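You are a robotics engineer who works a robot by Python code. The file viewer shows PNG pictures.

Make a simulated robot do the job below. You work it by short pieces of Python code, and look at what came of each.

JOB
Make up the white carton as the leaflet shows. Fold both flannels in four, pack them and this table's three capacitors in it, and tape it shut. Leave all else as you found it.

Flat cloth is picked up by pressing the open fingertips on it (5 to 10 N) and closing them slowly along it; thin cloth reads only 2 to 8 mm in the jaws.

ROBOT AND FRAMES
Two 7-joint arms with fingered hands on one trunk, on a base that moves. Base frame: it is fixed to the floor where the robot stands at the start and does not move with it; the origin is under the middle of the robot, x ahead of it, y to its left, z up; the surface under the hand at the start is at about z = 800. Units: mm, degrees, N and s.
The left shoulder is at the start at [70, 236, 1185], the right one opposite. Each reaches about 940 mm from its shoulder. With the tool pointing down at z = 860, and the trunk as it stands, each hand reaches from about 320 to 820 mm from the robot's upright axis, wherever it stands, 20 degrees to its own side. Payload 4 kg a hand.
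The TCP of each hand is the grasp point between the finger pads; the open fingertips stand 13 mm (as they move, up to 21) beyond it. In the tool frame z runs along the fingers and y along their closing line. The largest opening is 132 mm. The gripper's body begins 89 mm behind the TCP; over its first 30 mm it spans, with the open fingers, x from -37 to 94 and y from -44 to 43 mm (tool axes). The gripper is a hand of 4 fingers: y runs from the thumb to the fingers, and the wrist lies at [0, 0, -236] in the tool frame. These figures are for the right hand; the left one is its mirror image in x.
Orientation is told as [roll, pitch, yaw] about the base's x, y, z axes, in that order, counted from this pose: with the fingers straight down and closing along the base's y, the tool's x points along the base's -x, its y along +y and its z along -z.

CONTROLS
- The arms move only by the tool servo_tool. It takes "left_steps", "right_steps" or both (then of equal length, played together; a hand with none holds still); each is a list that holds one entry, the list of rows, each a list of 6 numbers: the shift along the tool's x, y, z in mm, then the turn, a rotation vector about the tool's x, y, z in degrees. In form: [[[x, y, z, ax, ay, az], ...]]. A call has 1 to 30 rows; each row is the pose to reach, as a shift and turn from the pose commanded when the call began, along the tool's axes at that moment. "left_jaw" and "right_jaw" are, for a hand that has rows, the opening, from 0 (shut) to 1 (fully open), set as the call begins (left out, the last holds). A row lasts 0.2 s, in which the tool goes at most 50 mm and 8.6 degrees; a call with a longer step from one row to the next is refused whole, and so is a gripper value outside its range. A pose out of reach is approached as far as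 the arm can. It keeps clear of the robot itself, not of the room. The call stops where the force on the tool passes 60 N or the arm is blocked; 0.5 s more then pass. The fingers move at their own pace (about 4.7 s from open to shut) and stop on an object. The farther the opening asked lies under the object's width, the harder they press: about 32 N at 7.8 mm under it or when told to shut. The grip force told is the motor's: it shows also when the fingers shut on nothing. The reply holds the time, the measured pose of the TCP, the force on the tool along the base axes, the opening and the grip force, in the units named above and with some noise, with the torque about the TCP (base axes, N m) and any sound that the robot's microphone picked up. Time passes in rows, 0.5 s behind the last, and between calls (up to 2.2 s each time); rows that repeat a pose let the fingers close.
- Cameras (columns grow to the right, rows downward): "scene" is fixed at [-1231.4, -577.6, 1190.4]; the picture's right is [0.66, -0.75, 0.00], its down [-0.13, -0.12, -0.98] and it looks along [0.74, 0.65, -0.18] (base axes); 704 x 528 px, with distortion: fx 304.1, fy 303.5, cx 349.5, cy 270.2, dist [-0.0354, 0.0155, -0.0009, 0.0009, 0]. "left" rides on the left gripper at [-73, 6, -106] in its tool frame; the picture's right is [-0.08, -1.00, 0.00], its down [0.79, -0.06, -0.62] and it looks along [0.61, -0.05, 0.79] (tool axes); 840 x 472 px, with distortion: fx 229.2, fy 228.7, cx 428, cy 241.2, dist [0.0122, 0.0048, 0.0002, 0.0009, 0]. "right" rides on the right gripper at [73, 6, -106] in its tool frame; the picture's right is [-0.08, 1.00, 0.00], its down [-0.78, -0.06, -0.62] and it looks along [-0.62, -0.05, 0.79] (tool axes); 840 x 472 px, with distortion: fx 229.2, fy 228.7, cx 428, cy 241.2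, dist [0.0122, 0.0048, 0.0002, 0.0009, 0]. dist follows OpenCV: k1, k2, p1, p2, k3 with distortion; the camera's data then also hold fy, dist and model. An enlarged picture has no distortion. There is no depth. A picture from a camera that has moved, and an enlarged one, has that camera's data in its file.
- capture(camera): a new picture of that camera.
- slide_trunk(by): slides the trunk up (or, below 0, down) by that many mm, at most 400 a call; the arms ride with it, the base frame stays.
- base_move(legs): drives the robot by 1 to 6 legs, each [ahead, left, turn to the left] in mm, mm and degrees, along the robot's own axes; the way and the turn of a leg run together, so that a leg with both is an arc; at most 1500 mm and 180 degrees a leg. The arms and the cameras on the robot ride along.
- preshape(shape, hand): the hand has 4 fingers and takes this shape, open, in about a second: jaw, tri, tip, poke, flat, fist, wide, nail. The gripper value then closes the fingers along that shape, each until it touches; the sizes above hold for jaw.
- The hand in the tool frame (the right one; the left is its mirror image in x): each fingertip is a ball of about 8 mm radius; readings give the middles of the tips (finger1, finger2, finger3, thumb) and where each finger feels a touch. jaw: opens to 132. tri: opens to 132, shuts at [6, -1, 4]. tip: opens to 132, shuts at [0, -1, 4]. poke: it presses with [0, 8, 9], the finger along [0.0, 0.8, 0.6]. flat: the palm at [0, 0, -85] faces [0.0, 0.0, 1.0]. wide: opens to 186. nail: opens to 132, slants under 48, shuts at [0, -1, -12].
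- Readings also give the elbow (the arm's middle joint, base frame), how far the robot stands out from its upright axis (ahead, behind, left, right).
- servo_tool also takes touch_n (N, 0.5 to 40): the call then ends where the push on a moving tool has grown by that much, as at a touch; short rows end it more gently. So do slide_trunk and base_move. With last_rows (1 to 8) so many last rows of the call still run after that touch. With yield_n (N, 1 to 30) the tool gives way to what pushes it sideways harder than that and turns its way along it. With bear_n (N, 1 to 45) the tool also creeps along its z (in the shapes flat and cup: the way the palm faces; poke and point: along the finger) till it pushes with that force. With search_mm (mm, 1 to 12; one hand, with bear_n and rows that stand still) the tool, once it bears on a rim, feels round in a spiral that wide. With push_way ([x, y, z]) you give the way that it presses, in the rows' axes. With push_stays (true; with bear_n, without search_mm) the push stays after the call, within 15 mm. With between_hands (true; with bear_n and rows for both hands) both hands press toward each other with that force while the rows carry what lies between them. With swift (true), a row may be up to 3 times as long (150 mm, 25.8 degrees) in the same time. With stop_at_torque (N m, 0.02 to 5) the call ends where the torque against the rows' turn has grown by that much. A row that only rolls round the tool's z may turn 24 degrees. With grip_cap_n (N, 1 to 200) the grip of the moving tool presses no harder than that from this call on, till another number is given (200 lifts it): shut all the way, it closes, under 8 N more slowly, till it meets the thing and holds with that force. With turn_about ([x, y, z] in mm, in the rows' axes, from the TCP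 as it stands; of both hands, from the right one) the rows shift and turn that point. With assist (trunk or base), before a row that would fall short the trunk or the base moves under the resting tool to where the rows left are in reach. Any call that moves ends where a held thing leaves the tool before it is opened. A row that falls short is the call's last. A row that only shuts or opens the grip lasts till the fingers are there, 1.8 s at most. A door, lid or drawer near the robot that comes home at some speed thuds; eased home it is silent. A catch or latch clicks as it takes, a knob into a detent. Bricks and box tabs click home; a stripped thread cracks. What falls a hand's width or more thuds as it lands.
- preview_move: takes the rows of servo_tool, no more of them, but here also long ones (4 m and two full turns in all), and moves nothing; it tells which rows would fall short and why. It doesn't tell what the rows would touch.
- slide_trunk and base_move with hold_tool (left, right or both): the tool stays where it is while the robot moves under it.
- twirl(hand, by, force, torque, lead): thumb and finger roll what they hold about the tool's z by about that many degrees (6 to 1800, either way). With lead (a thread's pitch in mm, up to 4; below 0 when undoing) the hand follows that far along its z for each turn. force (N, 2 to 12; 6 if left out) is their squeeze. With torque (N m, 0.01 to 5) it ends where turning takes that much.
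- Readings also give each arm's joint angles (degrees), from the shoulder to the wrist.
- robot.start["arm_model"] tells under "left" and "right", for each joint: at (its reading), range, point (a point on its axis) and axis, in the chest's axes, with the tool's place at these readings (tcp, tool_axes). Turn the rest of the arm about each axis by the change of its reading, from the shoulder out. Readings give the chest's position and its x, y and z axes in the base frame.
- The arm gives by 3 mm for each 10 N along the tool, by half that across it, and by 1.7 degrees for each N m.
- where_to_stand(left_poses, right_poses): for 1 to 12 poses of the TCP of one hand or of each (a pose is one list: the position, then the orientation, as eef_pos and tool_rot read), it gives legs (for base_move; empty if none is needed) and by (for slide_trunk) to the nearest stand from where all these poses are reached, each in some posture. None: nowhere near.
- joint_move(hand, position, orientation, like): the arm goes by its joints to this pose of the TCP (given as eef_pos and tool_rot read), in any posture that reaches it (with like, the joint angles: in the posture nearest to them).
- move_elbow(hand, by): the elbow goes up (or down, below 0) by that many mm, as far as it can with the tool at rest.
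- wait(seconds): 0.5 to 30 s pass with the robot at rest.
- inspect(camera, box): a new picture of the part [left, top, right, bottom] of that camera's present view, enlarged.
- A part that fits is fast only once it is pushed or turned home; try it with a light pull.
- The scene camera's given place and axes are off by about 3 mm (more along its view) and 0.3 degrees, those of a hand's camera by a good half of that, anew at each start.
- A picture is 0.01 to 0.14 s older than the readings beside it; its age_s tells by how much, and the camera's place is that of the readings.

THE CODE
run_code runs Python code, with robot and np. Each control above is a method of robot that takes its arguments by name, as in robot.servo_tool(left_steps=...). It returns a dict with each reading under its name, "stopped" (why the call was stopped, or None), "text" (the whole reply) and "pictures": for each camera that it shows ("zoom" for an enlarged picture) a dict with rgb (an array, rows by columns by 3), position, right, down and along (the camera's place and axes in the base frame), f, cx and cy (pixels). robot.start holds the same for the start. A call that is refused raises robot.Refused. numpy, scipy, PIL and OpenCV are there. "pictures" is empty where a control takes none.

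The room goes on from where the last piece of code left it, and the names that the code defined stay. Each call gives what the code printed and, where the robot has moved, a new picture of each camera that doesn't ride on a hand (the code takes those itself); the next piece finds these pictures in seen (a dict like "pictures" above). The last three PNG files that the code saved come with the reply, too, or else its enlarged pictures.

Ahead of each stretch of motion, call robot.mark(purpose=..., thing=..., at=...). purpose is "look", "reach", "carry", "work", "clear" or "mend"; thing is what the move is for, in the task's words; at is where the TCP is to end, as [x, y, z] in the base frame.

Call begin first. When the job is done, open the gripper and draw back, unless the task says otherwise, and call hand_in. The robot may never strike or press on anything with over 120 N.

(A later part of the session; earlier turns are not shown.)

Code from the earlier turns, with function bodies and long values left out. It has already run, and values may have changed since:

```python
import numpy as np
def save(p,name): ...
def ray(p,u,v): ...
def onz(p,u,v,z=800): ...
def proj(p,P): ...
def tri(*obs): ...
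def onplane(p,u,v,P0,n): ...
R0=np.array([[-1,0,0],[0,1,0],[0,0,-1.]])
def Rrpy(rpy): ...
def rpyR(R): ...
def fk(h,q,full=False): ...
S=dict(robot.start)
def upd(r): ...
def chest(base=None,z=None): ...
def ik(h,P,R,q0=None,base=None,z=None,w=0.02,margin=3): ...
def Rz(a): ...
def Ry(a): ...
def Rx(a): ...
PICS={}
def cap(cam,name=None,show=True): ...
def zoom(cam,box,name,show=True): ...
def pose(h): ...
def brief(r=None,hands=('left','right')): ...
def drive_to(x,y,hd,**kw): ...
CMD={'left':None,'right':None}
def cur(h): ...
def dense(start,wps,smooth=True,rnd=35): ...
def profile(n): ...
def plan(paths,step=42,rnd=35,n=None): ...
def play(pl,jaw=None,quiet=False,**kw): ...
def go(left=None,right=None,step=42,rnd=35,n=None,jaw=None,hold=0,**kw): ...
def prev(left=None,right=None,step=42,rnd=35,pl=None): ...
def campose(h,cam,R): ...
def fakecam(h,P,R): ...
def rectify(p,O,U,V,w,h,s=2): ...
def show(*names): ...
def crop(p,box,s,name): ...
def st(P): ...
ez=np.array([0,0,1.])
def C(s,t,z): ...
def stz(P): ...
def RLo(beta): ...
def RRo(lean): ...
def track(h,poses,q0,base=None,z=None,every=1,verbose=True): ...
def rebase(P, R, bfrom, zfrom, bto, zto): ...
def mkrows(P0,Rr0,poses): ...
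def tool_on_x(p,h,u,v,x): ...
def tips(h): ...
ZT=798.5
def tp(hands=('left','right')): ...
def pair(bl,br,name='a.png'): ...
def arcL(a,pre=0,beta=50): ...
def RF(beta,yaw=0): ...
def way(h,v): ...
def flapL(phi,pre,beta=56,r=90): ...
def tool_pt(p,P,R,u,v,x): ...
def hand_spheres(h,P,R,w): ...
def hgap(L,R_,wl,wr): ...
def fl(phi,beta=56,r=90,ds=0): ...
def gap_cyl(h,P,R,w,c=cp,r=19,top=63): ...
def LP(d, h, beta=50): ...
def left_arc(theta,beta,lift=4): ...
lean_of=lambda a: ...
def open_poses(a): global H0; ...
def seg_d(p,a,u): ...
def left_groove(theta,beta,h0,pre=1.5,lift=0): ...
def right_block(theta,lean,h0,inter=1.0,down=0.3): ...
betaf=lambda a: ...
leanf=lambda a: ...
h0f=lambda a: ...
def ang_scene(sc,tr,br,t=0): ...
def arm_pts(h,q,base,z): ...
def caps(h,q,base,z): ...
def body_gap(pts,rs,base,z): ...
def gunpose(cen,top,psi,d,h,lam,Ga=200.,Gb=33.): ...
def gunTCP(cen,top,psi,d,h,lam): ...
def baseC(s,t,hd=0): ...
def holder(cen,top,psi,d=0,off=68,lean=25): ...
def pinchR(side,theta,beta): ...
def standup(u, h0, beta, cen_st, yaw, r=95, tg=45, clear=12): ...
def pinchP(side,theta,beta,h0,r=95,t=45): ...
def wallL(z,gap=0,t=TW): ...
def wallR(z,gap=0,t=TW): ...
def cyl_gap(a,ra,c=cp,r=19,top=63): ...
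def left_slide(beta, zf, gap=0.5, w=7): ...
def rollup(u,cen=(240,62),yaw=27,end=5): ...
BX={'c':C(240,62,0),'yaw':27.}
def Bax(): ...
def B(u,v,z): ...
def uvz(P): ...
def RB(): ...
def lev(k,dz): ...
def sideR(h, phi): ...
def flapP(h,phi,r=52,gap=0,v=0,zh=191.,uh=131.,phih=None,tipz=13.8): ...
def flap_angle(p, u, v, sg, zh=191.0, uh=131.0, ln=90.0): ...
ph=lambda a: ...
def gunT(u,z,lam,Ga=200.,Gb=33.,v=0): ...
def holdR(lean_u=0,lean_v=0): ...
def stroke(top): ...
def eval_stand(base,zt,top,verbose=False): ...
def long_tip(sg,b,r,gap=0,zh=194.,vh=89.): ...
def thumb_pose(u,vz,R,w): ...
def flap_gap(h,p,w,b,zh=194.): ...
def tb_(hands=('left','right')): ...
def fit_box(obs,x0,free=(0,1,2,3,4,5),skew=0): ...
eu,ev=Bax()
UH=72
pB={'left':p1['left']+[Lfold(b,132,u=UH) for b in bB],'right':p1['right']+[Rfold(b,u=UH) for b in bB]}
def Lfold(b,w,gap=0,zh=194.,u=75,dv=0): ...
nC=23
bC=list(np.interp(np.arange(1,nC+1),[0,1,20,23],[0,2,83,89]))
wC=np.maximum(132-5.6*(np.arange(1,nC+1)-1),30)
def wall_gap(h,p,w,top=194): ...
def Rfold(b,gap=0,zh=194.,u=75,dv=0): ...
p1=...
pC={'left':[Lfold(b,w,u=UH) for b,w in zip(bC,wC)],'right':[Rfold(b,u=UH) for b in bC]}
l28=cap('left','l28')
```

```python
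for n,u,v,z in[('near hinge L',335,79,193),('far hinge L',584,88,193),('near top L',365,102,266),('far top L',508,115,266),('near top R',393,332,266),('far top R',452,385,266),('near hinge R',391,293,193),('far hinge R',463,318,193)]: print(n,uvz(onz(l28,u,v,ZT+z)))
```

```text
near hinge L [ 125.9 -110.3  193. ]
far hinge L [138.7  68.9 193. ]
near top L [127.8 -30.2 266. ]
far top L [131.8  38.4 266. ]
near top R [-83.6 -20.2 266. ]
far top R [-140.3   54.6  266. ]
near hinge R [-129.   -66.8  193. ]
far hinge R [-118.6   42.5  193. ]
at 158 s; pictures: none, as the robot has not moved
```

```python
def Rfold(b,w,gap=0,zh=194.,u=75):
    return thumb_pose(u,long_tip(-1,b,np.interp(b,[0,45,90],[66,55,37]),gap,zh),holdR(np.interp(b,[0,40,70],[0,-5,0]),np.interp(b,[0,25,60,90],[-20,-24,-42,-46])),w)
b2=[41,43,46,50,55,60,65,70,75,80,84,87,89,89]
wL=np.maximum(80-5.6*np.arange(len(b2)),30); wR=np.maximum(85-5.6*np.arange(len(b2)),50)
pD={'left':[Lfold(b,w,u=UH) for b,w in zip(b2,wL)],'right':[Rfold(b,w,u=UH) for b,w in zip(b2,wR)]}
for b,a,c,wl,wr in zip(b2,pD['left'],pD['right'],wL,wR):
    print(b,round(hgap(a,c,wl,wr)),flap_gap('left',a,wl,b),flap_gap('right',c,wr,b)[0],wall_gap('right',c,wr),uvz(c[0]+c[1]@[0,8+wr/2,5]))
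prev(pl=pD)
```

```text
41 28 [17, 0] 0 47 [  76.7 -147.4  188.1]
43 28 [16, 0] 0 40 [  76.3 -140.3  188.2]
46 27 [14, 0] 0 32 [  75.7 -132.4  187. ]
50 25 [13, 0] 0 24 [  75.1 -124.   184.3]
55 22 [13, 0] 0 15 [  74.3 -115.3  180.6]
60 19 [13, 1] 1 7 [  73.5 -107.3  177.4]
65 18 [12, 1] 1 1 [  72.7 -101.5  176.3]
70 17 [10, 1] 1 -1 [ 72.  -99.4 172.6]
75 16 [6, 1] 1 -2 [ 72.  -98.6 168.1]
80 16 [4, 1] 1 -2 [ 72.  -98.2 163.7]
84 13 [2, 1] 1 -2 [ 72.  -98.2 160.4]
87 10 [0, 1] 1 -2 [ 72.  -98.3 158. ]
89 9 [-1, 1] 1 -2 [ 72.  -98.4 156.4]
89 9 [-1, 1] 1 -2 [ 72.  -98.4 156.4]
every row is in reach
left fingertips at the last pose, as now bent (base frame): [[575.0, 50.0, 1003.0], [589.0, 31.0, 1005.0], [603.0, 14.0, 1006.0], [667.0, 92.0, 1005.0]]
right fingertips at the last pose, as now bent (base frame): [[551.0, -27.0, 943.0], [537.0, -10.0, 942.0], [523.0, 9.0, 943.0], [593.0, 34.0, 1018.0]]
at 158 s; pictures: scene
```

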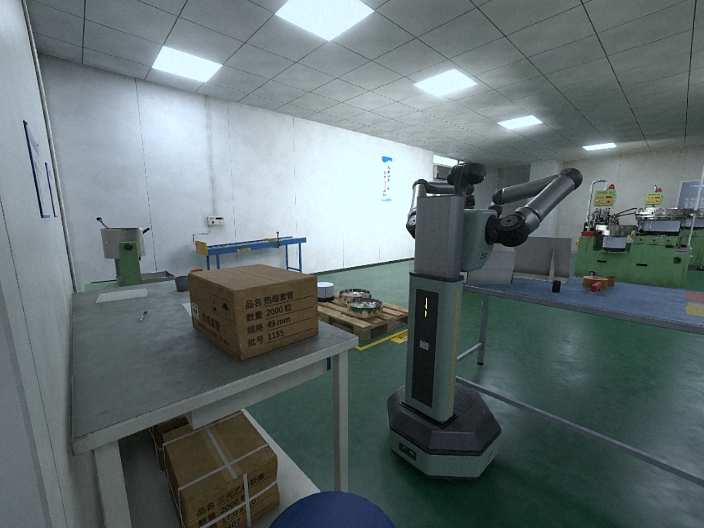

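```python
wR=np.maximum(85-5.6*np.arange(len(b2)),53)
pD['right']=[Rfold(b,w,u=UH) for b,w in zip(b2,wR)]
robot.mark(purpose='work',thing='white carton',at=pD['left'][-1][0].round().tolist())
r=play({h:pD[h][:9] for h in pD},jaw={'left':30/132,'right':53/132}); tb_()
l28=cap('left','l28'); sc=zoom('scene',[455,215,565,300],'sc1')
```

```text
t 160.6 stopped=None base=[136.3, -8.5, -7.0] chestz=1130.3
 L P[629.5, 63.6, 1034.0] rpy[11.6, 3.2, 127.9] F[2.6, 5.2, 8.5] M[0.26, -0.34, 0.08] w51.6 g5.4 q[139, 31, -121, 104, -67, 48, 28]
 R P[558.7, 8.6, 995.7] rpy[-43.8, 0.0, 127.7] F[-6.5, -5.3, 9.5] M[-0.18, 0.2, 0.01] w59.2 g4.6 q[130, 21, -103, 139, -52, -17, -14]
  >> left_touch: [[-28.5, 26.5, 13.8], -, -, [-3.5, -46.1, 11.5]] | right_touch: [[23.0, 31.2, 10.0], [-1.7, 32.9, 10.1], [-23.6, 34.5, 10.4], [-1.7, -37.6, 11.3]] | left joints allow a turn about the tool's z of: [210.0, -150.0] | right joints allow a turn about the tool's z of: [190.0, -160.0]
  left [ 73.3   7.1 235.5] [[96.3, -21.1, 234.7], [73.0, -19.8, 235.4], [50.3, -19.3, 237.0], [72.9, 48.3, 223.8]]
  right [ 73.3 -82.5 197.2] [[49.9, -105.0, 168.3], [73.5, -105.3, 168.3], [96.0, -105.9, 167.8], [72.8, -50.6, 221.4]]
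at 161 s; pictures: scene, l28.png, sc1.png
```

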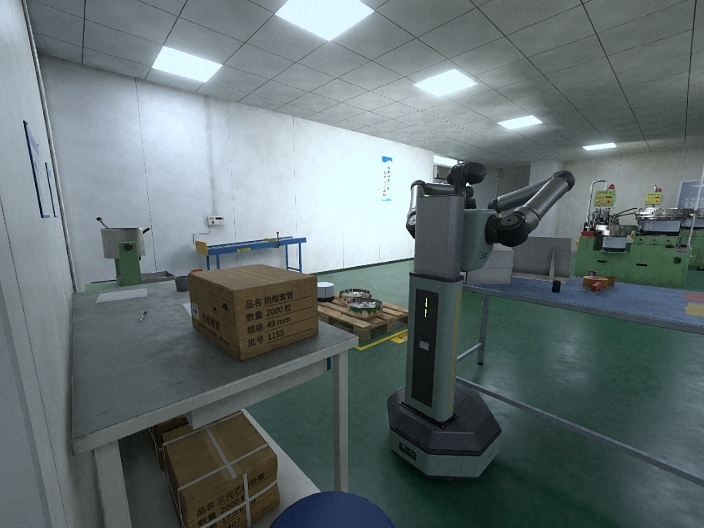

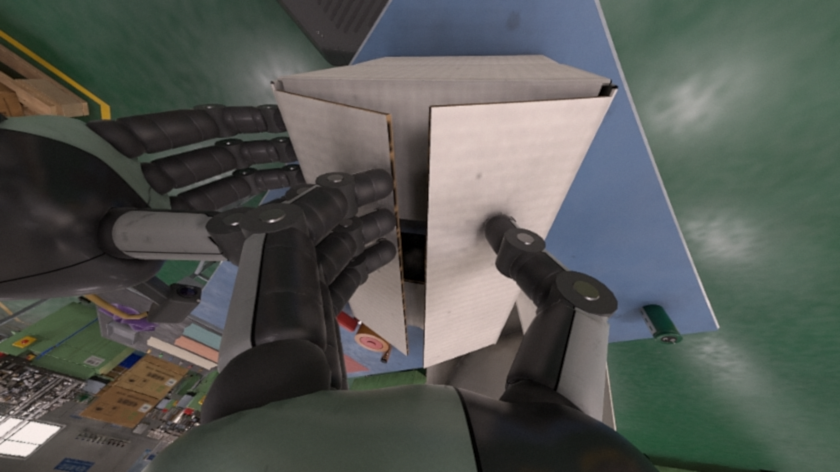

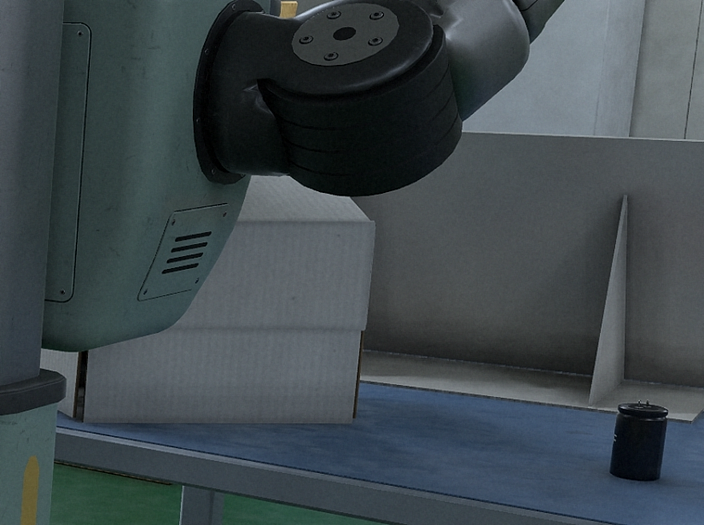

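```python
for n,u,v,z in[('near hinge L',275,83,193),('far hinge L',614,88,193),('near top L',388,114,224),('far top L',431,106,222),('near top R',407,354,224),('far top R',424,367,222)]: print(n,uvz(onz(l28,u,v,ZT+z)))
p0=uvz(CMD['left'][0])
ks=[.2,.42,.64,.82,.94,1,1,1]
pE={'left':[(B(UH,p0[1]+(-1-p0[1])*k,p0[2]+(211-p0[2])*k),holdR(3.3*(1-k),12*(1-k))) for k in ks],
    'right':[Rfold(75+11*k,54,u=UH) for k in ks]}
print(p0,[round(hgap(a,b,50,56)) for a,b in zip(pE['left'],pE['right'])])
```

```text
near hinge L [125.9 -99.1 193. ]
far hinge L [140.2  81.6 193. ]
near top L [125.1 -18.3 224. ]
far top L [130.1   1.3 222. ]
near top R [-129.6   -7.   224. ]
far top R [-160.4   15.   222. ]
[ 72.6   6.3 230.7] [7, 4, 1, -2, -4, -5, -5, -5]
at 161 s; pictures: none, as the robot has not moved
```

```python
Pr_,Rr_=CMD['right']
ks=[.15,.35,.55,.75,.9,1,1,1]
pE={'left':[(B(UH,p0[1]+(3-p0[1])*k,p0[2]+(211.5-p0[2])*k),holdR(3.3*(1-k),12*(1-k))) for k in ks],
    'right':[(Pr_-ev*d+ez*d*0.15,Rr_) for d in(1,5,11,19,28,36,41,43)]}
print([round(hgap(a,b,50,56)) for a,b in zip(pE['left'],pE['right'])])
robot.mark(purpose='work',thing='white carton',at=pE['left'][-1][0].round().tolist())
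r=play(pE,jaw={'left':46/132}); tb_()
l29=cap('left','l29'); r29=cap('right','r29'); sc=zoom('scene',[455,215,565,300],'sc1')
```

```text
[8, 9, 11, 15, 22, 28, 33, 35]
t 162.3 stopped=stopped in row 5 (right hand): the held thing left the tool; the commanded pose is now the measured one base=[136.3, -8.5, -7.0] chestz=1129.3
 L P[627.0, 59.6, 1021.9] rpy[1.5, 0.5, 127.8] F[0.2, 0.7, 8.2] M[0.14, -0.06, 0.06] w44.8 g6.6 q[140, 26, -120, 108, -70, 41, 33]
 R P[542.6, -4.6, 996.3] rpy[-44.1, 0.0, 127.7] F[0.0, 0.5, 0.3] M[-0.08, 0.04, -0.06] w53.2 g0.0 q[130, 23, -101, 143, -54, -17, -12]
  >> left_touch: [[-28.0, 27.6, 13.8], -, -, [0.6, -35.0, 13.4]] | left joints allow a turn about the tool's z of: [210.0, -140.0] | right joints allow a turn about the tool's z of: [180.0, -160.0] | stopped in row 5 (right hand): the held thing left the tool; the commanded pose is now the measured one
  left [ 71.7   2.7 223.4] [[94.7, -26.7, 218.6], [71.7, -24.8, 218.9], [49.0, -24.0, 219.8], [72.0, 34.6, 220.9]]
  right [  72.7 -103.3  197.8] [[49.7, -124.4, 170.3], [72.8, -124.8, 170.0], [96.1, -124.6, 170.5], [72.4, -75.1, 221.1]]
at 162 s; pictures: scene, l29.png, r29.png, sc1.png
```

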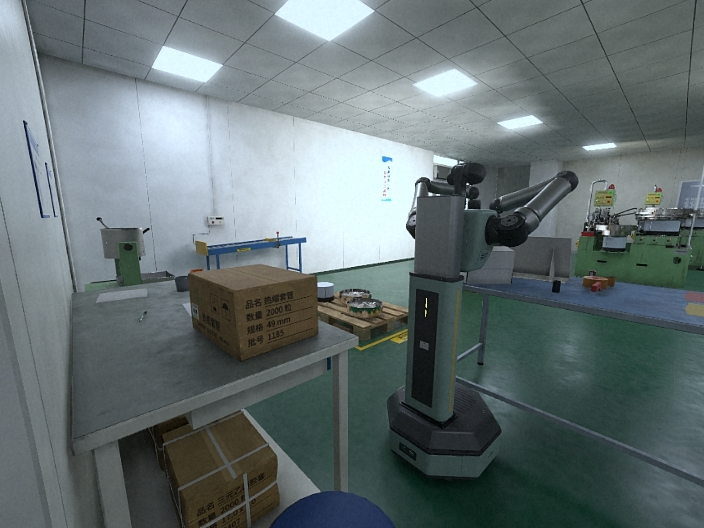

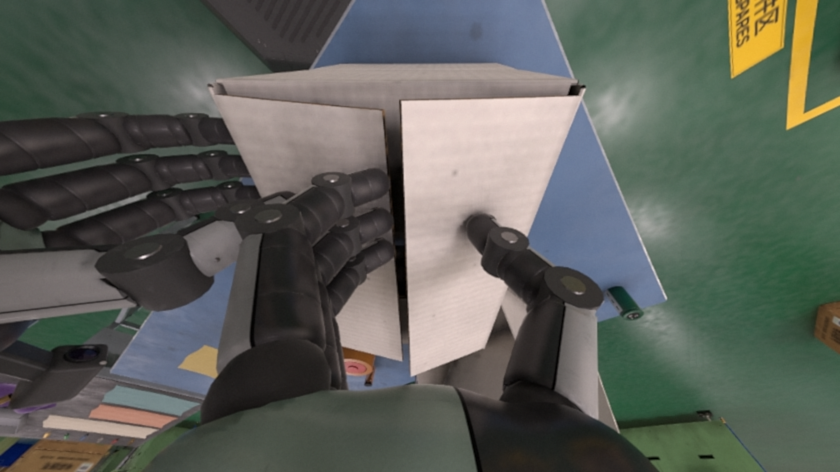

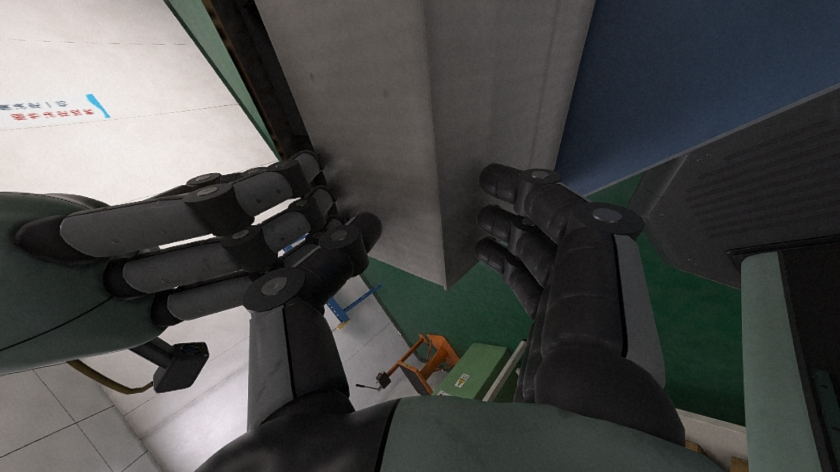

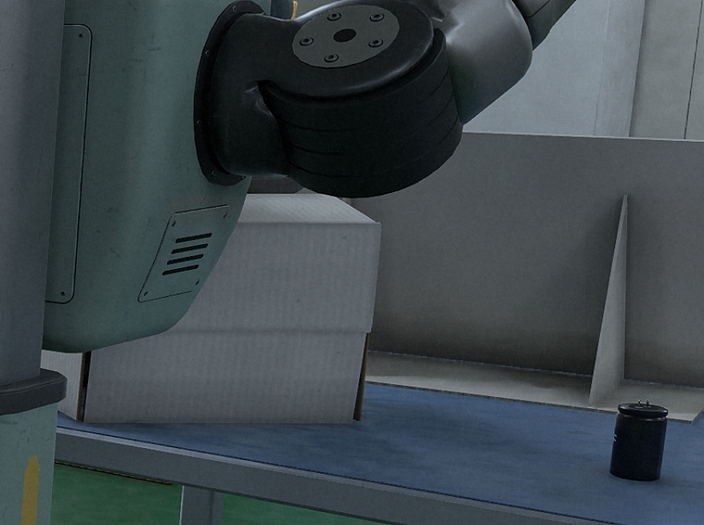

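```python
for n,u,v,z in[('near hinge L',213,86,194),('far hinge L',583,87,194),('near top L',383,110,214),('far top L',402,100,216),('near top R',402,361,214),('far top R',411,376,216),('far R',486,349,197)]: print(n,uvz(onz(l29,u,v,ZT+z)))
CMD['left']=CMD['right']=None
r=go(left=[(B(UH,10,211),holdR(0,0))],n=5,hold=1); tb_(['left'])
l29=cap('left','l29'); sc=zoom('scene',[455,215,565,300],'sc1')
```

```text
near hinge L [ 125.5 -109.1  194. ]
far hinge L [139.9  70.9 194. ]
near top L [126.2 -22.  214. ]
far top L [131.  -13.3 216. ]
near top R [-117.3  -11.8  214. ]
far top R [-150.    -0.7  216. ]
far R [-111.8   83.3  197. ]
t 163.5 stopped=None base=[136.2, -8.5, -7.0] chestz=1129.4
 L P[632.1, 63.5, 1011.5] rpy[0.0, 0.1, 127.6] F[-2.0, 0.6, 13.6] M[0.17, -0.2, 0.04] w46.4 g4.1 q[139, 26, -121, 109, -70, 39, 33]
  >> left_touch: [[-25.7, 27.8, 13.1], -, -, [0.0, -34.8, 12.7]] | left joints allow a turn about the tool's z of: [210.0, -140.0]
  left [ 71.7   9.1 213. ] [[94.5, -19.1, 207.8], [72.6, -20.2, 208.1], [49.2, -19.7, 208.1], [71.9, 41.1, 211.3]]
at 164 s; pictures: scene, l29.png, sc1.png
```

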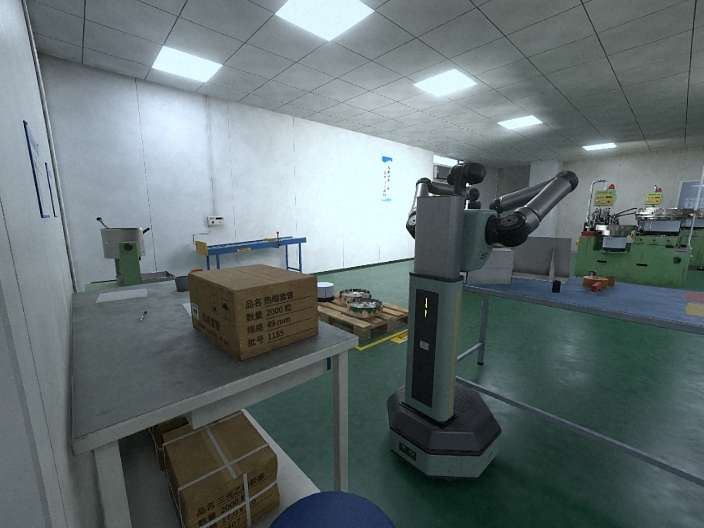

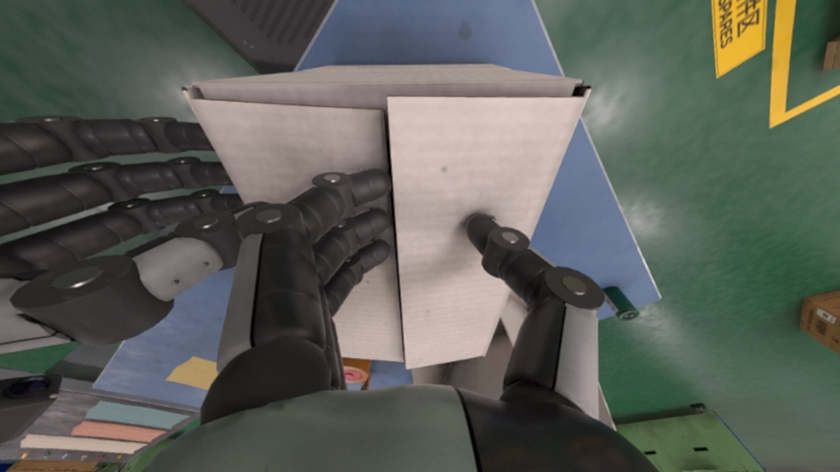

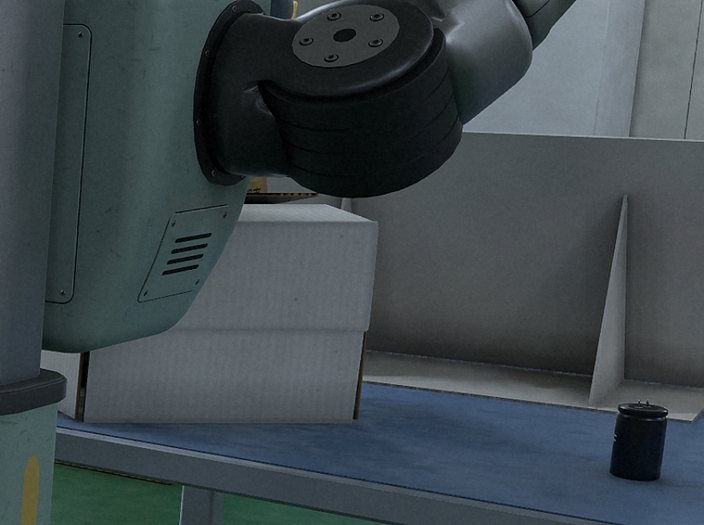

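```python
robot.mark(purpose='work',thing='white carton',at=B(UH,2,210).round().tolist())
r=go(left=[(B(UH,2.5,210),holdR(0,2.5))],n=3,hold=1,jaw={'left':60/132},quiet=True)
r=go(left=[cur('left')],n=1,hold=4,bear_n=15,push_stays=True); tb_(['left'])
l29=cap('left','l29'); r29=cap('right','r29')
GH=np.array([770,-554.5,ZT+30]); RG=Rz(-8.4)@R0
for base in (baseC(170,-440,8),baseC(150,-435,5)):
    print(ik('right',GH,RG,q0=[116,47,-126,94,-73,16,44],base=base,z=1130), ik('left',*pose('left'),base=base,z=1130))
```

```text
t 166.4 stopped=None base=[136.3, -8.5, -7.0] chestz=1129.3
 L P[626.7, 58.5, 1008.2] rpy[2.5, 0.0, 127.6] F[-0.5, -1.0, 11.9] M[0.12, -0.19, 0.03] w54.4 g1.4 q[138, 26, -120, 108, -69, 40, 33]
  >> left_mean force: [-0.75, -0.04, 12.44] | left_touch: [[-25.6, 37.6, 13.8], [-3.5, 35.9, 13.9], -, [-1.9, -37.6, 12.7]] | right_mean force: [-0.13, 0.31, 0.38] | left joints allow a turn about the tool's z of: [210.0, -140.0]
  left [ 71.    1.8 209.7] [[94.3, -35.1, 206.2], [71.4, -34.1, 206.3], [48.5, -34.4, 206.0], [70.9, 35.0, 205.5]]
(array([ 109.7,   40. , -142.6,   52.4,  -66.3,   35.6,   22. ]), np.float64(0.013495055964742906), np.float64(0.008445598222825857)) (array([ 136.9,   20.8, -120. ,  104.6,  -67.1,   41.5,   27.4]), np.float64(0.0009982123200772443), np.float64(0.0006345866473502243))
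(array([ 108.6,   35.2, -140.3,   53.1,  -66.2,   35.2,   24.7]), np.float64(0.013406845756167607), np.float64(0.008334382016569672)) (array([ 138.9,   27.5, -122. ,  109.1,  -68.7,   40.3,   26.8]), np.float64(0.0005187914111043624), np.float64(0.0003201539130534223))
at 166 s; pictures: scene, l29.png, r29.png
```

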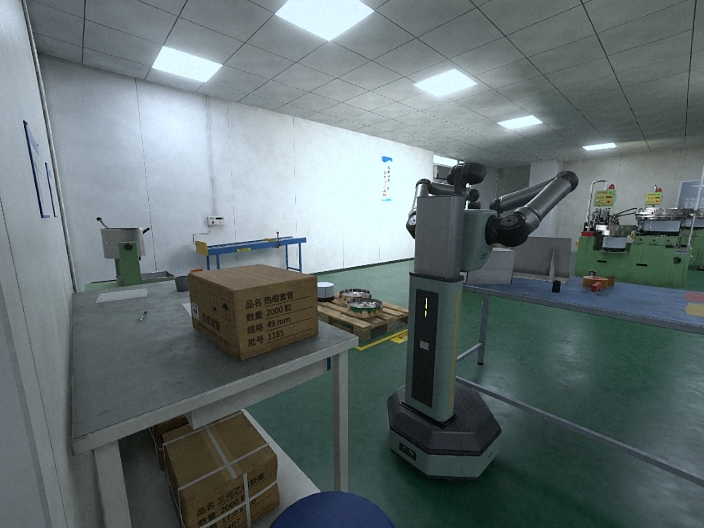

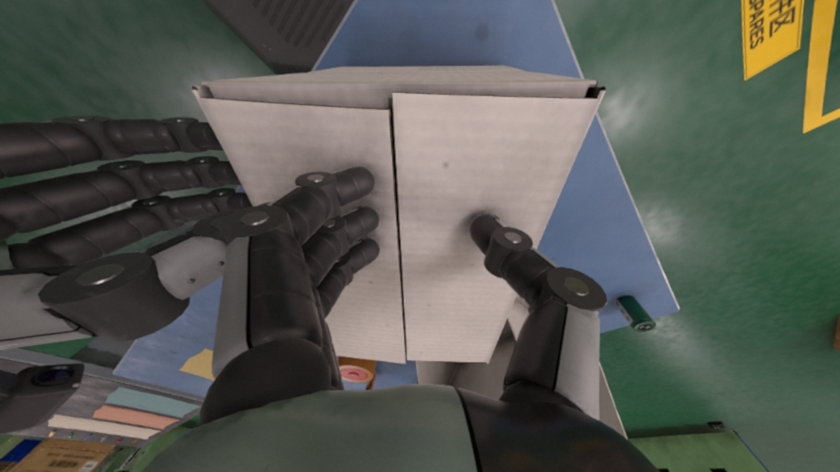

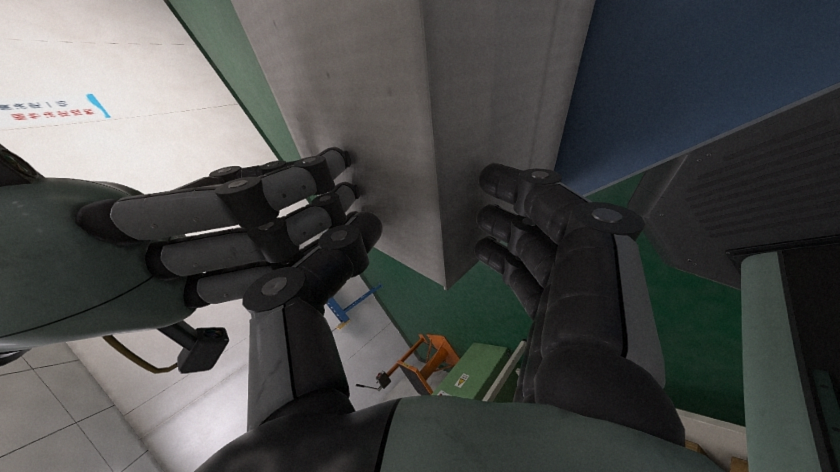

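```python
import inspect as _ins
names=['upd','brief','pose','cur','tips','tp','tb_','cap','zoom','pair','ray','onz','onplane','tri','proj','rectify','fit_box','flap_angle','Rrpy','RLo','RRo','RF','holdR','plan','play','go','prev','profile','way','drive_to','baseC','fk','ik','track','caps','body_gap','hand_spheres','hgap','gap_cyl','cyl_gap','flap_gap','wall_gap','eval_stand','gunT','stroke','B','uvz','C','stz','Bax']
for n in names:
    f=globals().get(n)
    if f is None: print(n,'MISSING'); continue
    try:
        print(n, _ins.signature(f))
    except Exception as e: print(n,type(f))
print(BX)
cap('scene','s_now'); cap('left','l_now'); cap('right','r_now')
```

```text
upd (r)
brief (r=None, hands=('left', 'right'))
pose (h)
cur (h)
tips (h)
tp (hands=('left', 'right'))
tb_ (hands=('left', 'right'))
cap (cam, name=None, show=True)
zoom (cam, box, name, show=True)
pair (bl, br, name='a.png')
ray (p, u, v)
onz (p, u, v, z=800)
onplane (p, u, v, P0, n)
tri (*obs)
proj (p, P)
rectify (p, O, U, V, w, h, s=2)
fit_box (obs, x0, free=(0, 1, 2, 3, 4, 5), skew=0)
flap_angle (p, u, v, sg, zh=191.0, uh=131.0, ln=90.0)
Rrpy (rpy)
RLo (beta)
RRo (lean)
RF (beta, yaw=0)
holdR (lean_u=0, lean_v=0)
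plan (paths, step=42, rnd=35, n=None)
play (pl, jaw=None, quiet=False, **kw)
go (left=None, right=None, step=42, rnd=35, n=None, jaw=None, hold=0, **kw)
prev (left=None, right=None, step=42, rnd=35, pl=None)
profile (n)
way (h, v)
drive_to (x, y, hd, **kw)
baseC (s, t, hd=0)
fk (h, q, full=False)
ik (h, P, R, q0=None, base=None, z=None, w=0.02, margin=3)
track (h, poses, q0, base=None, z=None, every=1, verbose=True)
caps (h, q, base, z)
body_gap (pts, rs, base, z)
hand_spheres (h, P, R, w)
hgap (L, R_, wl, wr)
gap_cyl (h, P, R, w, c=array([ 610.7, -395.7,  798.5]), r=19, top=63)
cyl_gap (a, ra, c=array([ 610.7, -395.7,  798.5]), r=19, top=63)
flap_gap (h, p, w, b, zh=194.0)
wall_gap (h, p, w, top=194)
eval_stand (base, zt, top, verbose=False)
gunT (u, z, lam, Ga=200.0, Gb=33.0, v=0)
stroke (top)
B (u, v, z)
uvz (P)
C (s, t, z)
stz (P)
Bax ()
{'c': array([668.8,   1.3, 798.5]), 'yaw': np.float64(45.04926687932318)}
at 166 s; pictures: s_now.png, l_now.png, r_now.png
```

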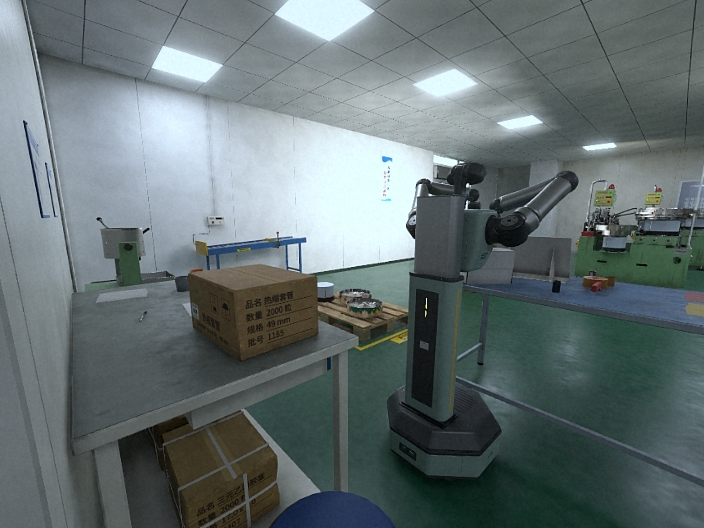

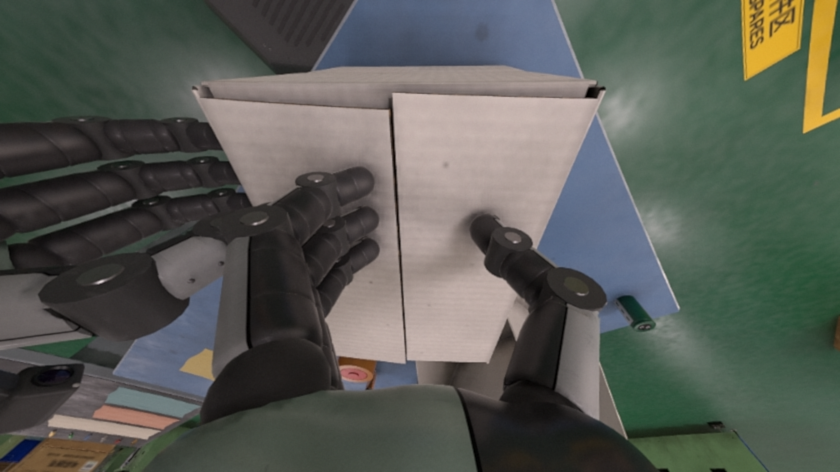

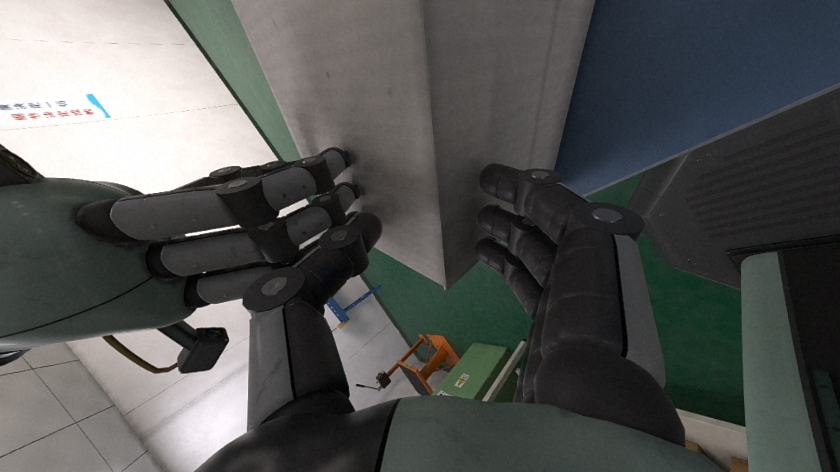

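```python
import os
print(os.getcwd()); print(sorted(os.listdir('.')))
print(list(PICS.keys()))
print(R0)
print(eu,ev, Bax())
print(gunT(0,200,30))
print(stroke(197)[:2], len(stroke(197)))
print({k:(v if k!='pictures' else None) for k,v in S.items() if k!='text'})
```

```text
/workdir/runs/start0
['.link', '.mark', '.new', '.shown', 'a.png', 'b.png', 'g1.png', 'l.png', 'l1.png', 'l10.png', 'l11.png', 'l12.png', 'l12z.png', 'l13.png', 'l13z.png', 'l14.png', 'l15.png', 'l16.png', 'l17.png', 'l18.png', 'l19.png', 'l2.png', 'l20.png', 'l21.png', 'l22.png', 'l23.png', 'l24.png', 'l25.png', 'l26.png', 'l27.png', 'l28.png', 'l29.png', 'l2z.png', 'l3.png', 'l4.png', 'l4z.png', 'l5.png', 'l5d.png', 'l5z.png', 'l6.png', 'l7.png', 'l7z.png', 'l8.png', 'l9.png', 'l_now.png', 'leaflet.png', 'lh.png', 'now.json', 'pics', 'printed.txt', 'r.png', 'r1.png', 'r10.png', 'r11.png', 'r13.png', 'r14.png', 'r15.png', 'r16.png', 'r17.png', 'r18.png', 'r19.png', 'r2.png', 'r20.png', 'r21.png', 'r22.png', 'r23.png', 'r24.png', 'r25.png', 'r26.png', 'r27.png', 'r29.png', 'r6.png', 'r7.png', 'r7z.png', 'r8.png', 'r9.png', 'r9z.png', 'r_now.png', 'rh.png', 's_now.png', 'sc.png', 'sc1.png', 'sh.png', 'z.png', 'z1.png', 'z2.png', 'z3.png', 'zc.png', 'zd.png', 'zl.png', 'zs.png']
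['r1', 'l1', 'zd', 'zc', 'zs', 'r2', 'l2', 'l2z', 'r2z', 'l3', 'zl', 'l4', 'l4z', 'l4g', 'l4b', 'l4t', 'l5', 'l5z', 'l5y', 'l5d', 'g1', 'g2', 'sc', 'l6', 'r6', 'sh', 'lh', 'rh', 'l7', 'r7', 'l7z', 'r7z', 'l8', 'r8', 'l8z', 'r8z', 'l9', 'r9', 'tmpL', 'tmpR', 'r9z', 'l10', 'r10', 'l11', 'r11', 'l12', 'l12z', 'l13', 'r13', 'l13z', 'l14', 'r14', 'sc1', 'l15', 'r15', 'l16', 'r16', 'l17', 'r17', 'l18', 'r18', 'l19', 'r19', 'l20', 'r20', 'l21', 'r21', 'a', 'b', 'l22', 'r22', 'l23', 'r23', 'l24', 'r24', 'l25', 'r25', 'l26', 'r26', 'l27', 'r27', 'l28', 'l29', 'r29', 's_now', 'l_now', 'r_now']
[[-1.  0.  0.]
 [ 0.  1.  0.]
 [ 0.  0. -1.]]
[-0.6  0.8  0. ] [0.8 0.6 0. ] (array([-0.6,  0.8,  0. ]), array([0.8, 0.6, 0. ]))
(array([ 625. ,   57.7, 1188.2]), array([[-0.3,  0.5,  0.8],
       [ 0.4, -0.7,  0.6],
       [ 0.9,  0.5,  0. ]]))
[(-146, 147, 10), (-146, 192, 10)] 9
{'stopped': None, 't': 166.4, 'left_eef_pos': [626.7, 58.5, 1008.2], 'left_tool_rot': [2.5, 0.0, 127.6], 'left_force': [-0.5, -1.0, 11.9], 'left_moment': [0.12, -0.19, 0.03], 'left_width': 54.4, 'left_gripper_force': 1.4, 'left_shape': 'jaw', 'left_fingertips': [[-23.1, 36.8, 5.1], [-0.3, 35.7, 5.0], [22.6, 35.9, 5.3], [0.0, -33.4, 2.7]], 'left_joint angles': [138.4, 26.4, -120.5, 108.5, -68.9, 40.2, 32.8], 'left_elbow': [475.2, 317.0, 1361.0], 'right_eef_pos': [542.4, -4.9, 996.3], 'right_tool_rot': [-44.1, 0.0, 127.7], 'right_force': [0.0, 0.2, 0.5], 'right_moment': [-0.05, 0.06, -0.03], 'right_width': 53.2, 'right_gripper_force': 0.2, 'right_shape': 'jaw', 'right_fingertips': [[23.0, 34.2, 5.1], [-0.1, 34.8, 5.0], [-23.4, 34.3, 4.8], [0.3, -36.5, 2.9]], 'right_joint angles': [129.9, 23.4, -100.8, 143.4, -54.1, -17.5, -11.6], 'right_elbow': [416.0, -392.1, 1336.9], 'trunk travel left (down, up)': [-609.0, 331.0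], 'robot x, y, heading': [136.3, -8.5, -7.0], 'stands out': [540.0, 290.0, 450.0, 420.0], 'chest position': [137.1, -8.6, 1129.3], 'chest axes': [[0.992, -0.126, -0.0021], [0.126, 0.992, 0.0002], [0.0021, -0.0005, 1.0]], 'pictures': None, 'arm_model': {'left': {'at': [130.09, 27.94, -117.64, 115.22, -69.02, 28.43, -95.96], 'range': [[-66.0, 170.0], [-23.0, 147.0], [-147.0, 147.0], [2.0, 144.0], [-84.0, 84.0], [-115.0, 115.0], [-172.0, 172.0]], 'point': [[65.6, 163.0, 0.4], [65.6, 236.3, 0.4], [135.9, 285.2, 59.9], [319.0, 374.6, 196.1], [422.3, 123.1, 121.5], [459.7, 127.6, 52.7], [460.0, 128.0, -2.3]], 'axis': [[0.0, -1.0, 0.0007], [-0.6468, 0.0005, 0.7627], [-0.6737, -0.4689, -0.5711], [0.4072, 0.4093, -0.8165], [-0.8723, -0.0907, -0.4805], [-0.107, 0.9942, 0.0065], [-0.0043, -0.007, 1.0]], 'slides': [False, False, False, False, False, False, False], 'tcp': [460.7, 129.2, -183.7], 'tool_axes': [[-1.0, -0.0032, -0.0044], [-0.0032, 1.0, 0.007], [0.0043, 0.007, -1.0]]}, 'right': {'at': [116.09, 46.67, -125.73, 93.57, -73.01, 16.59, 44.14], 'range': [[-66.0, 170.0], [-23.0, 147.0], [-147.0, 147.0], [2.0, 144.0], [-84.0, 84.0], [-115.0, 115.0], [-172.0, 172.0]], 'point': [[65.6, -161.5, 0.6], [65.6, -234.7, 0.7], [129.8, -310.5, 32.4], [304.1, -469.8, 98.2], [534.5, -323.1, 28.6], [550.1, -339.5, -46.6], [550.1, -339.6, -101.6]], 'axis': [[0.0, -1.0, 0.0007], [0.443, -0.0006, -0.8965], [0.6152, -0.7272, 0.3045], [0.0212, 0.4014, 0.9157], [0.6631, -0.6911, 0.2876], [0.7218, 0.6921, -0.001], [0.0007, -0.0022, -1.0]], 'slides': [False, False, False, False, False, False, False], 'tcp': [550.3, -340.0, -282.9], 'tool_axes': [[-1.0, 0.006, -0.0007], [0.006, 1.0, -0.0022], [0.0007, -0.0022, -1.0]]}}, "left joints allow a turn about the tool's z of": [210.0, -140.0], "right joints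 allow a turn about the tool's z of": [180.0, -160.0], 'left_mean force': [-0.75, -0.04, 12.44], 'right_mean force': [-0.13, 0.31, 0.38], 'left_touch': [[-25.6, 37.6, 13.8], [-3.5, 35.9, 13.9], None, [-1.9, -37.6, 12.7]], 'right_touch': [[23.0, 31.2, 10.0], [-1.7, 32.9, 10.1], [-23.6, 34.5, 10.4], [-1.7, -37.6, 11.3]], 'stopped in row 10 (left hand)': "the force on the tool changed by as much as was asked; the commanded pose now lies on the row's line, as far along as the tool got", 'right_still pressing with': 12, 'stopped in row 9 (left hand)': "the force on the tool changed by as much as was asked; the commanded pose now lies on the row's line, as far along as the tool got", 'stopped in row 5 (right hand)': 'the held thing left the tool; the commanded pose is now the measured one', 'left_still pressing with': 15}
at 166 s; pictures: none, as the robot has not moved
```

View /workdir/runs/start0/g1.png

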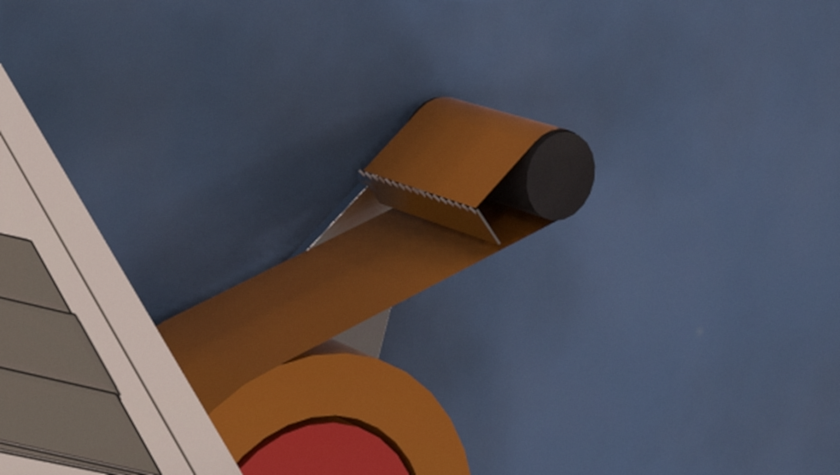

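View /workdir/runs/start0/leaflet.png

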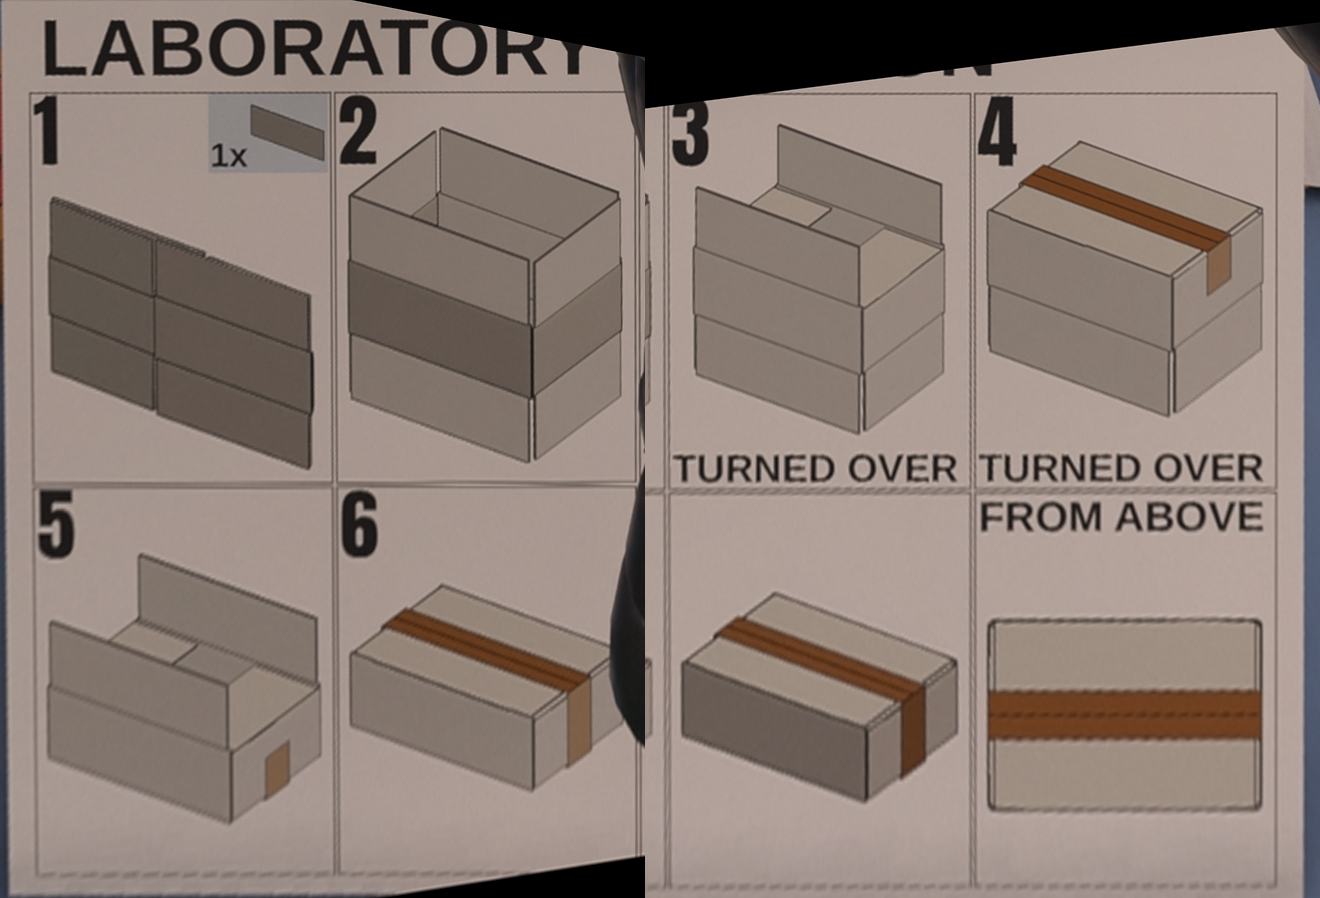

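```python
from PIL import Image
Image.fromarray(PICS['g2']['rgb']).save('a.png'); Image.fromarray(PICS['l5']['rgb']).save('b.png'); Image.fromarray(PICS['l4g']['rgb']).save('z.png')
```

```text
at 166 s; pictures: a.png, b.png, z.png
```

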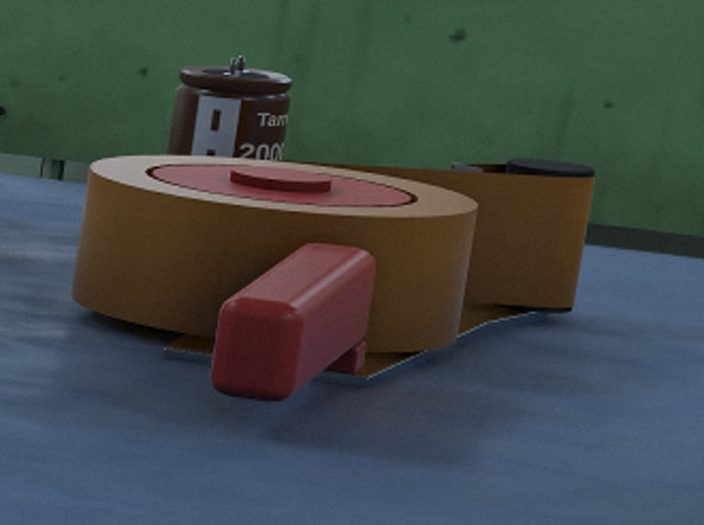

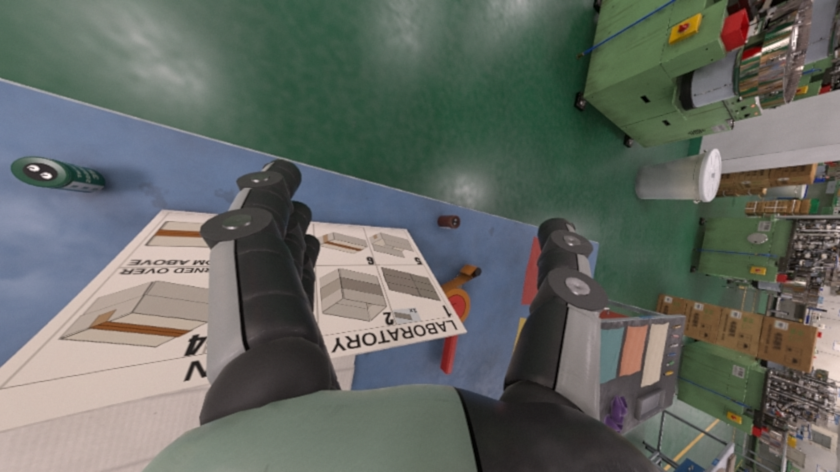

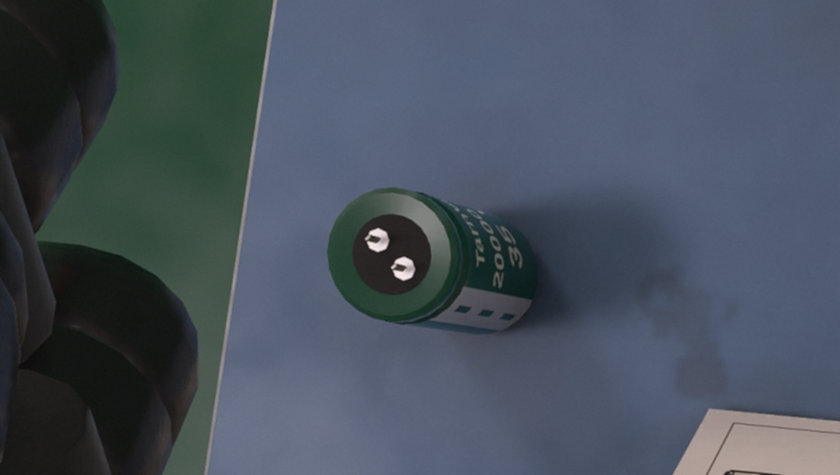

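```python
GH=np.array([770,-554.5,ZT+33]); RG=Rz(-8.4)@R0
b0=S['robot x, y, heading']; z0=S['chest position'][2]
P,R=pose('right')
Rmid=Rz(70)@Rx(-15)@R0
wps=[(P-25*ev-30*eu+25*ez,Rz(-20)@R),(np.array([590,-260,1040.]),Rz(55)@R0),(GH+[-30,30,130],RG),(GH,RG)]
pl=plan({'right':wps})
print(len(pl['right']))
w,Q=track('right',pl['right'],S['right_joint angles'],every=2)
prev(pl=pl)
for bb in [(205,-450,0),(190,-430,0),(170,-440,8),(150,-435,5),(170,-430,0),(170,-425,-5)]:
    b=baseC(*bb)
    for z in (1130,1090):
        q,e,er=ik('right',GH,RG,q0=Q[-1],base=b,z=z); q2,e2,er2=ik('left',*pose('left'),base=b,z=z)
        print(bb,z,q.round(),round(e,1),round(er,1),'|',q2.round(),round(e2,1),round(er2,1))
```

```text
26
r 0 [542. -10. 999.] [107  22 -77 141 -81 -17 -11] 4.0 1.5
r 2 [ 541.  -34. 1015.] [121  18 -84 141 -81 -11   7] 7.1 2.9
r 4 [ 548.  -75. 1024.] [126  23 -86 141 -81  -2  16] 1.6 0.7
r 6 [ 558. -120. 1028.] [128  29 -89 136 -81   8  14] 0.0 0.0
r 8 [ 569. -166. 1032.] [130  34 -95 128 -81  17  12] 0.0 0.0
r 10 [ 579. -211. 1036.] [ 135   35 -105  119  -81   27    8] 0.0 0.0
r 12 [ 591. -258. 1038.] [ 139   34 -117  108  -81   37    4] 0.0 0.0
r 14 [ 622. -317. 1023.] [ 138   35 -125   99  -81   36    6] 0.0 0.0
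r 16 [ 656. -376. 1006.] [ 134   35 -130   88  -81   35    8] 0.0 0.0
r 18 [ 689. -435.  988.] [ 129   33 -134   73  -81   36   10] 0.0 0.0
r 20 [ 723. -495.  970.] [ 122   28 -141   53  -81   43   10] 0.0 0.0
r 22 [ 751. -536.  914.] [ 107   22 -144   28  -81   49    4] 1.2 0.8
r 24 [ 767. -551.  845.] [  99   21 -144   23  -72   49    8] 3.4 2.2
r 25 [ 770. -554.  832.] [  97   21 -144   22  -70   49    9] 4.0 2.6
right hand would fall short: row 3, 24, 25, 26 (row 3: joint 4, 5 at its end (1 is at the shoulder); short by 17.0 mm and 7.0 degrees; another posture of the arm reaches the last pose; with assist the robot looks for a place from which the rows are in reach)
right fingertips at the last pose, as now bent (base frame): [[753.0, -517.0, 826.0], [776.0, -520.0, 826.0], [798.0, -524.0, 826.0], [765.0, -590.0, 828.0]]
(205, -450, 0) 1130 [  97.   21. -144.   22.  -70.   49.    9.] 3.3 2.2 | [ 138.   26. -120.  108.  -69.   40.   33.] 0.0 0.0
(205, -450, 0) 1090 [ 101.   22. -144.   23.  -74.   49.    6.] 4.2 2.7 | [ 142.   25. -120.  105.  -72.   45.   30.] 0.0 0.0
(190, -430, 0) 1130 [ 100.   25. -137.   32.  -74.   41.   10.] 0.0 0.0 | [ 139.   30. -120.  113.  -69.   40.   35.] 0.0 0.0
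(190, -430, 0) 1090 [ 103.   23. -140.   30.  -77.   45.    7.] 0.0 0.0 | [ 143.   29. -120.  110.  -72.   45.   31.] 0.0 0.0
(170, -440, 8) 1130 [ 108.   41. -137.   50.  -71.   32.   18.] 0.0 0.0 | [ 137.   21. -120.  105.  -67.   42.   27.] 0.0 0.0
(170, -440, 8) 1090 [ 112.   40. -138.   49.  -75.   34.   16.] 0.0 0.0 | [ 141.   20. -120.  101.  -70.   47.   24.] 0.0 0.0
(150, -435, 5) 1130 [ 107.   36. -135.   51.  -71.   32.   21.] 0.0 0.0 | [ 139.   27. -122.  109.  -69.   40.   27.] 0.0 0.0
(150, -435, 5) 1090 [ 111.   35. -136.   50.  -75.   34.   19.] 0.0 0.0 | [ 143.   26. -122.  106.  -72.   46.   24.] 0.0 0.0
(170, -430, 0) 1130 [ 102.   26. -135.   38.  -73.   38.   14.] 0.0 0.0 | [ 141.   32. -122.  114.  -70.   39.   32.] 0.0 0.0
(170, -430, 0) 1090 [ 105.   25. -137.   37.  -77.   40.   11.] 0.0 0.0 | [ 144.   31. -121.  111.  -73.   45.   29.] 0.0 0.0
(170, -425, -5) 1130 [  98.   14. -142.   25.  -73.   48.   11.] 0.0 0.0 | [ 144.   39. -123.  120.  -72.   38.   34.] 0.0 0.0
(170, -425, -5) 1090 [ 102.   14. -144.   26.  -76.   51.    9.] 0.4 0.3 | [ 147.   38. -122.  116.  -76.   44.   31.] 0.0 0.0
at 166 s; pictures: scene
```

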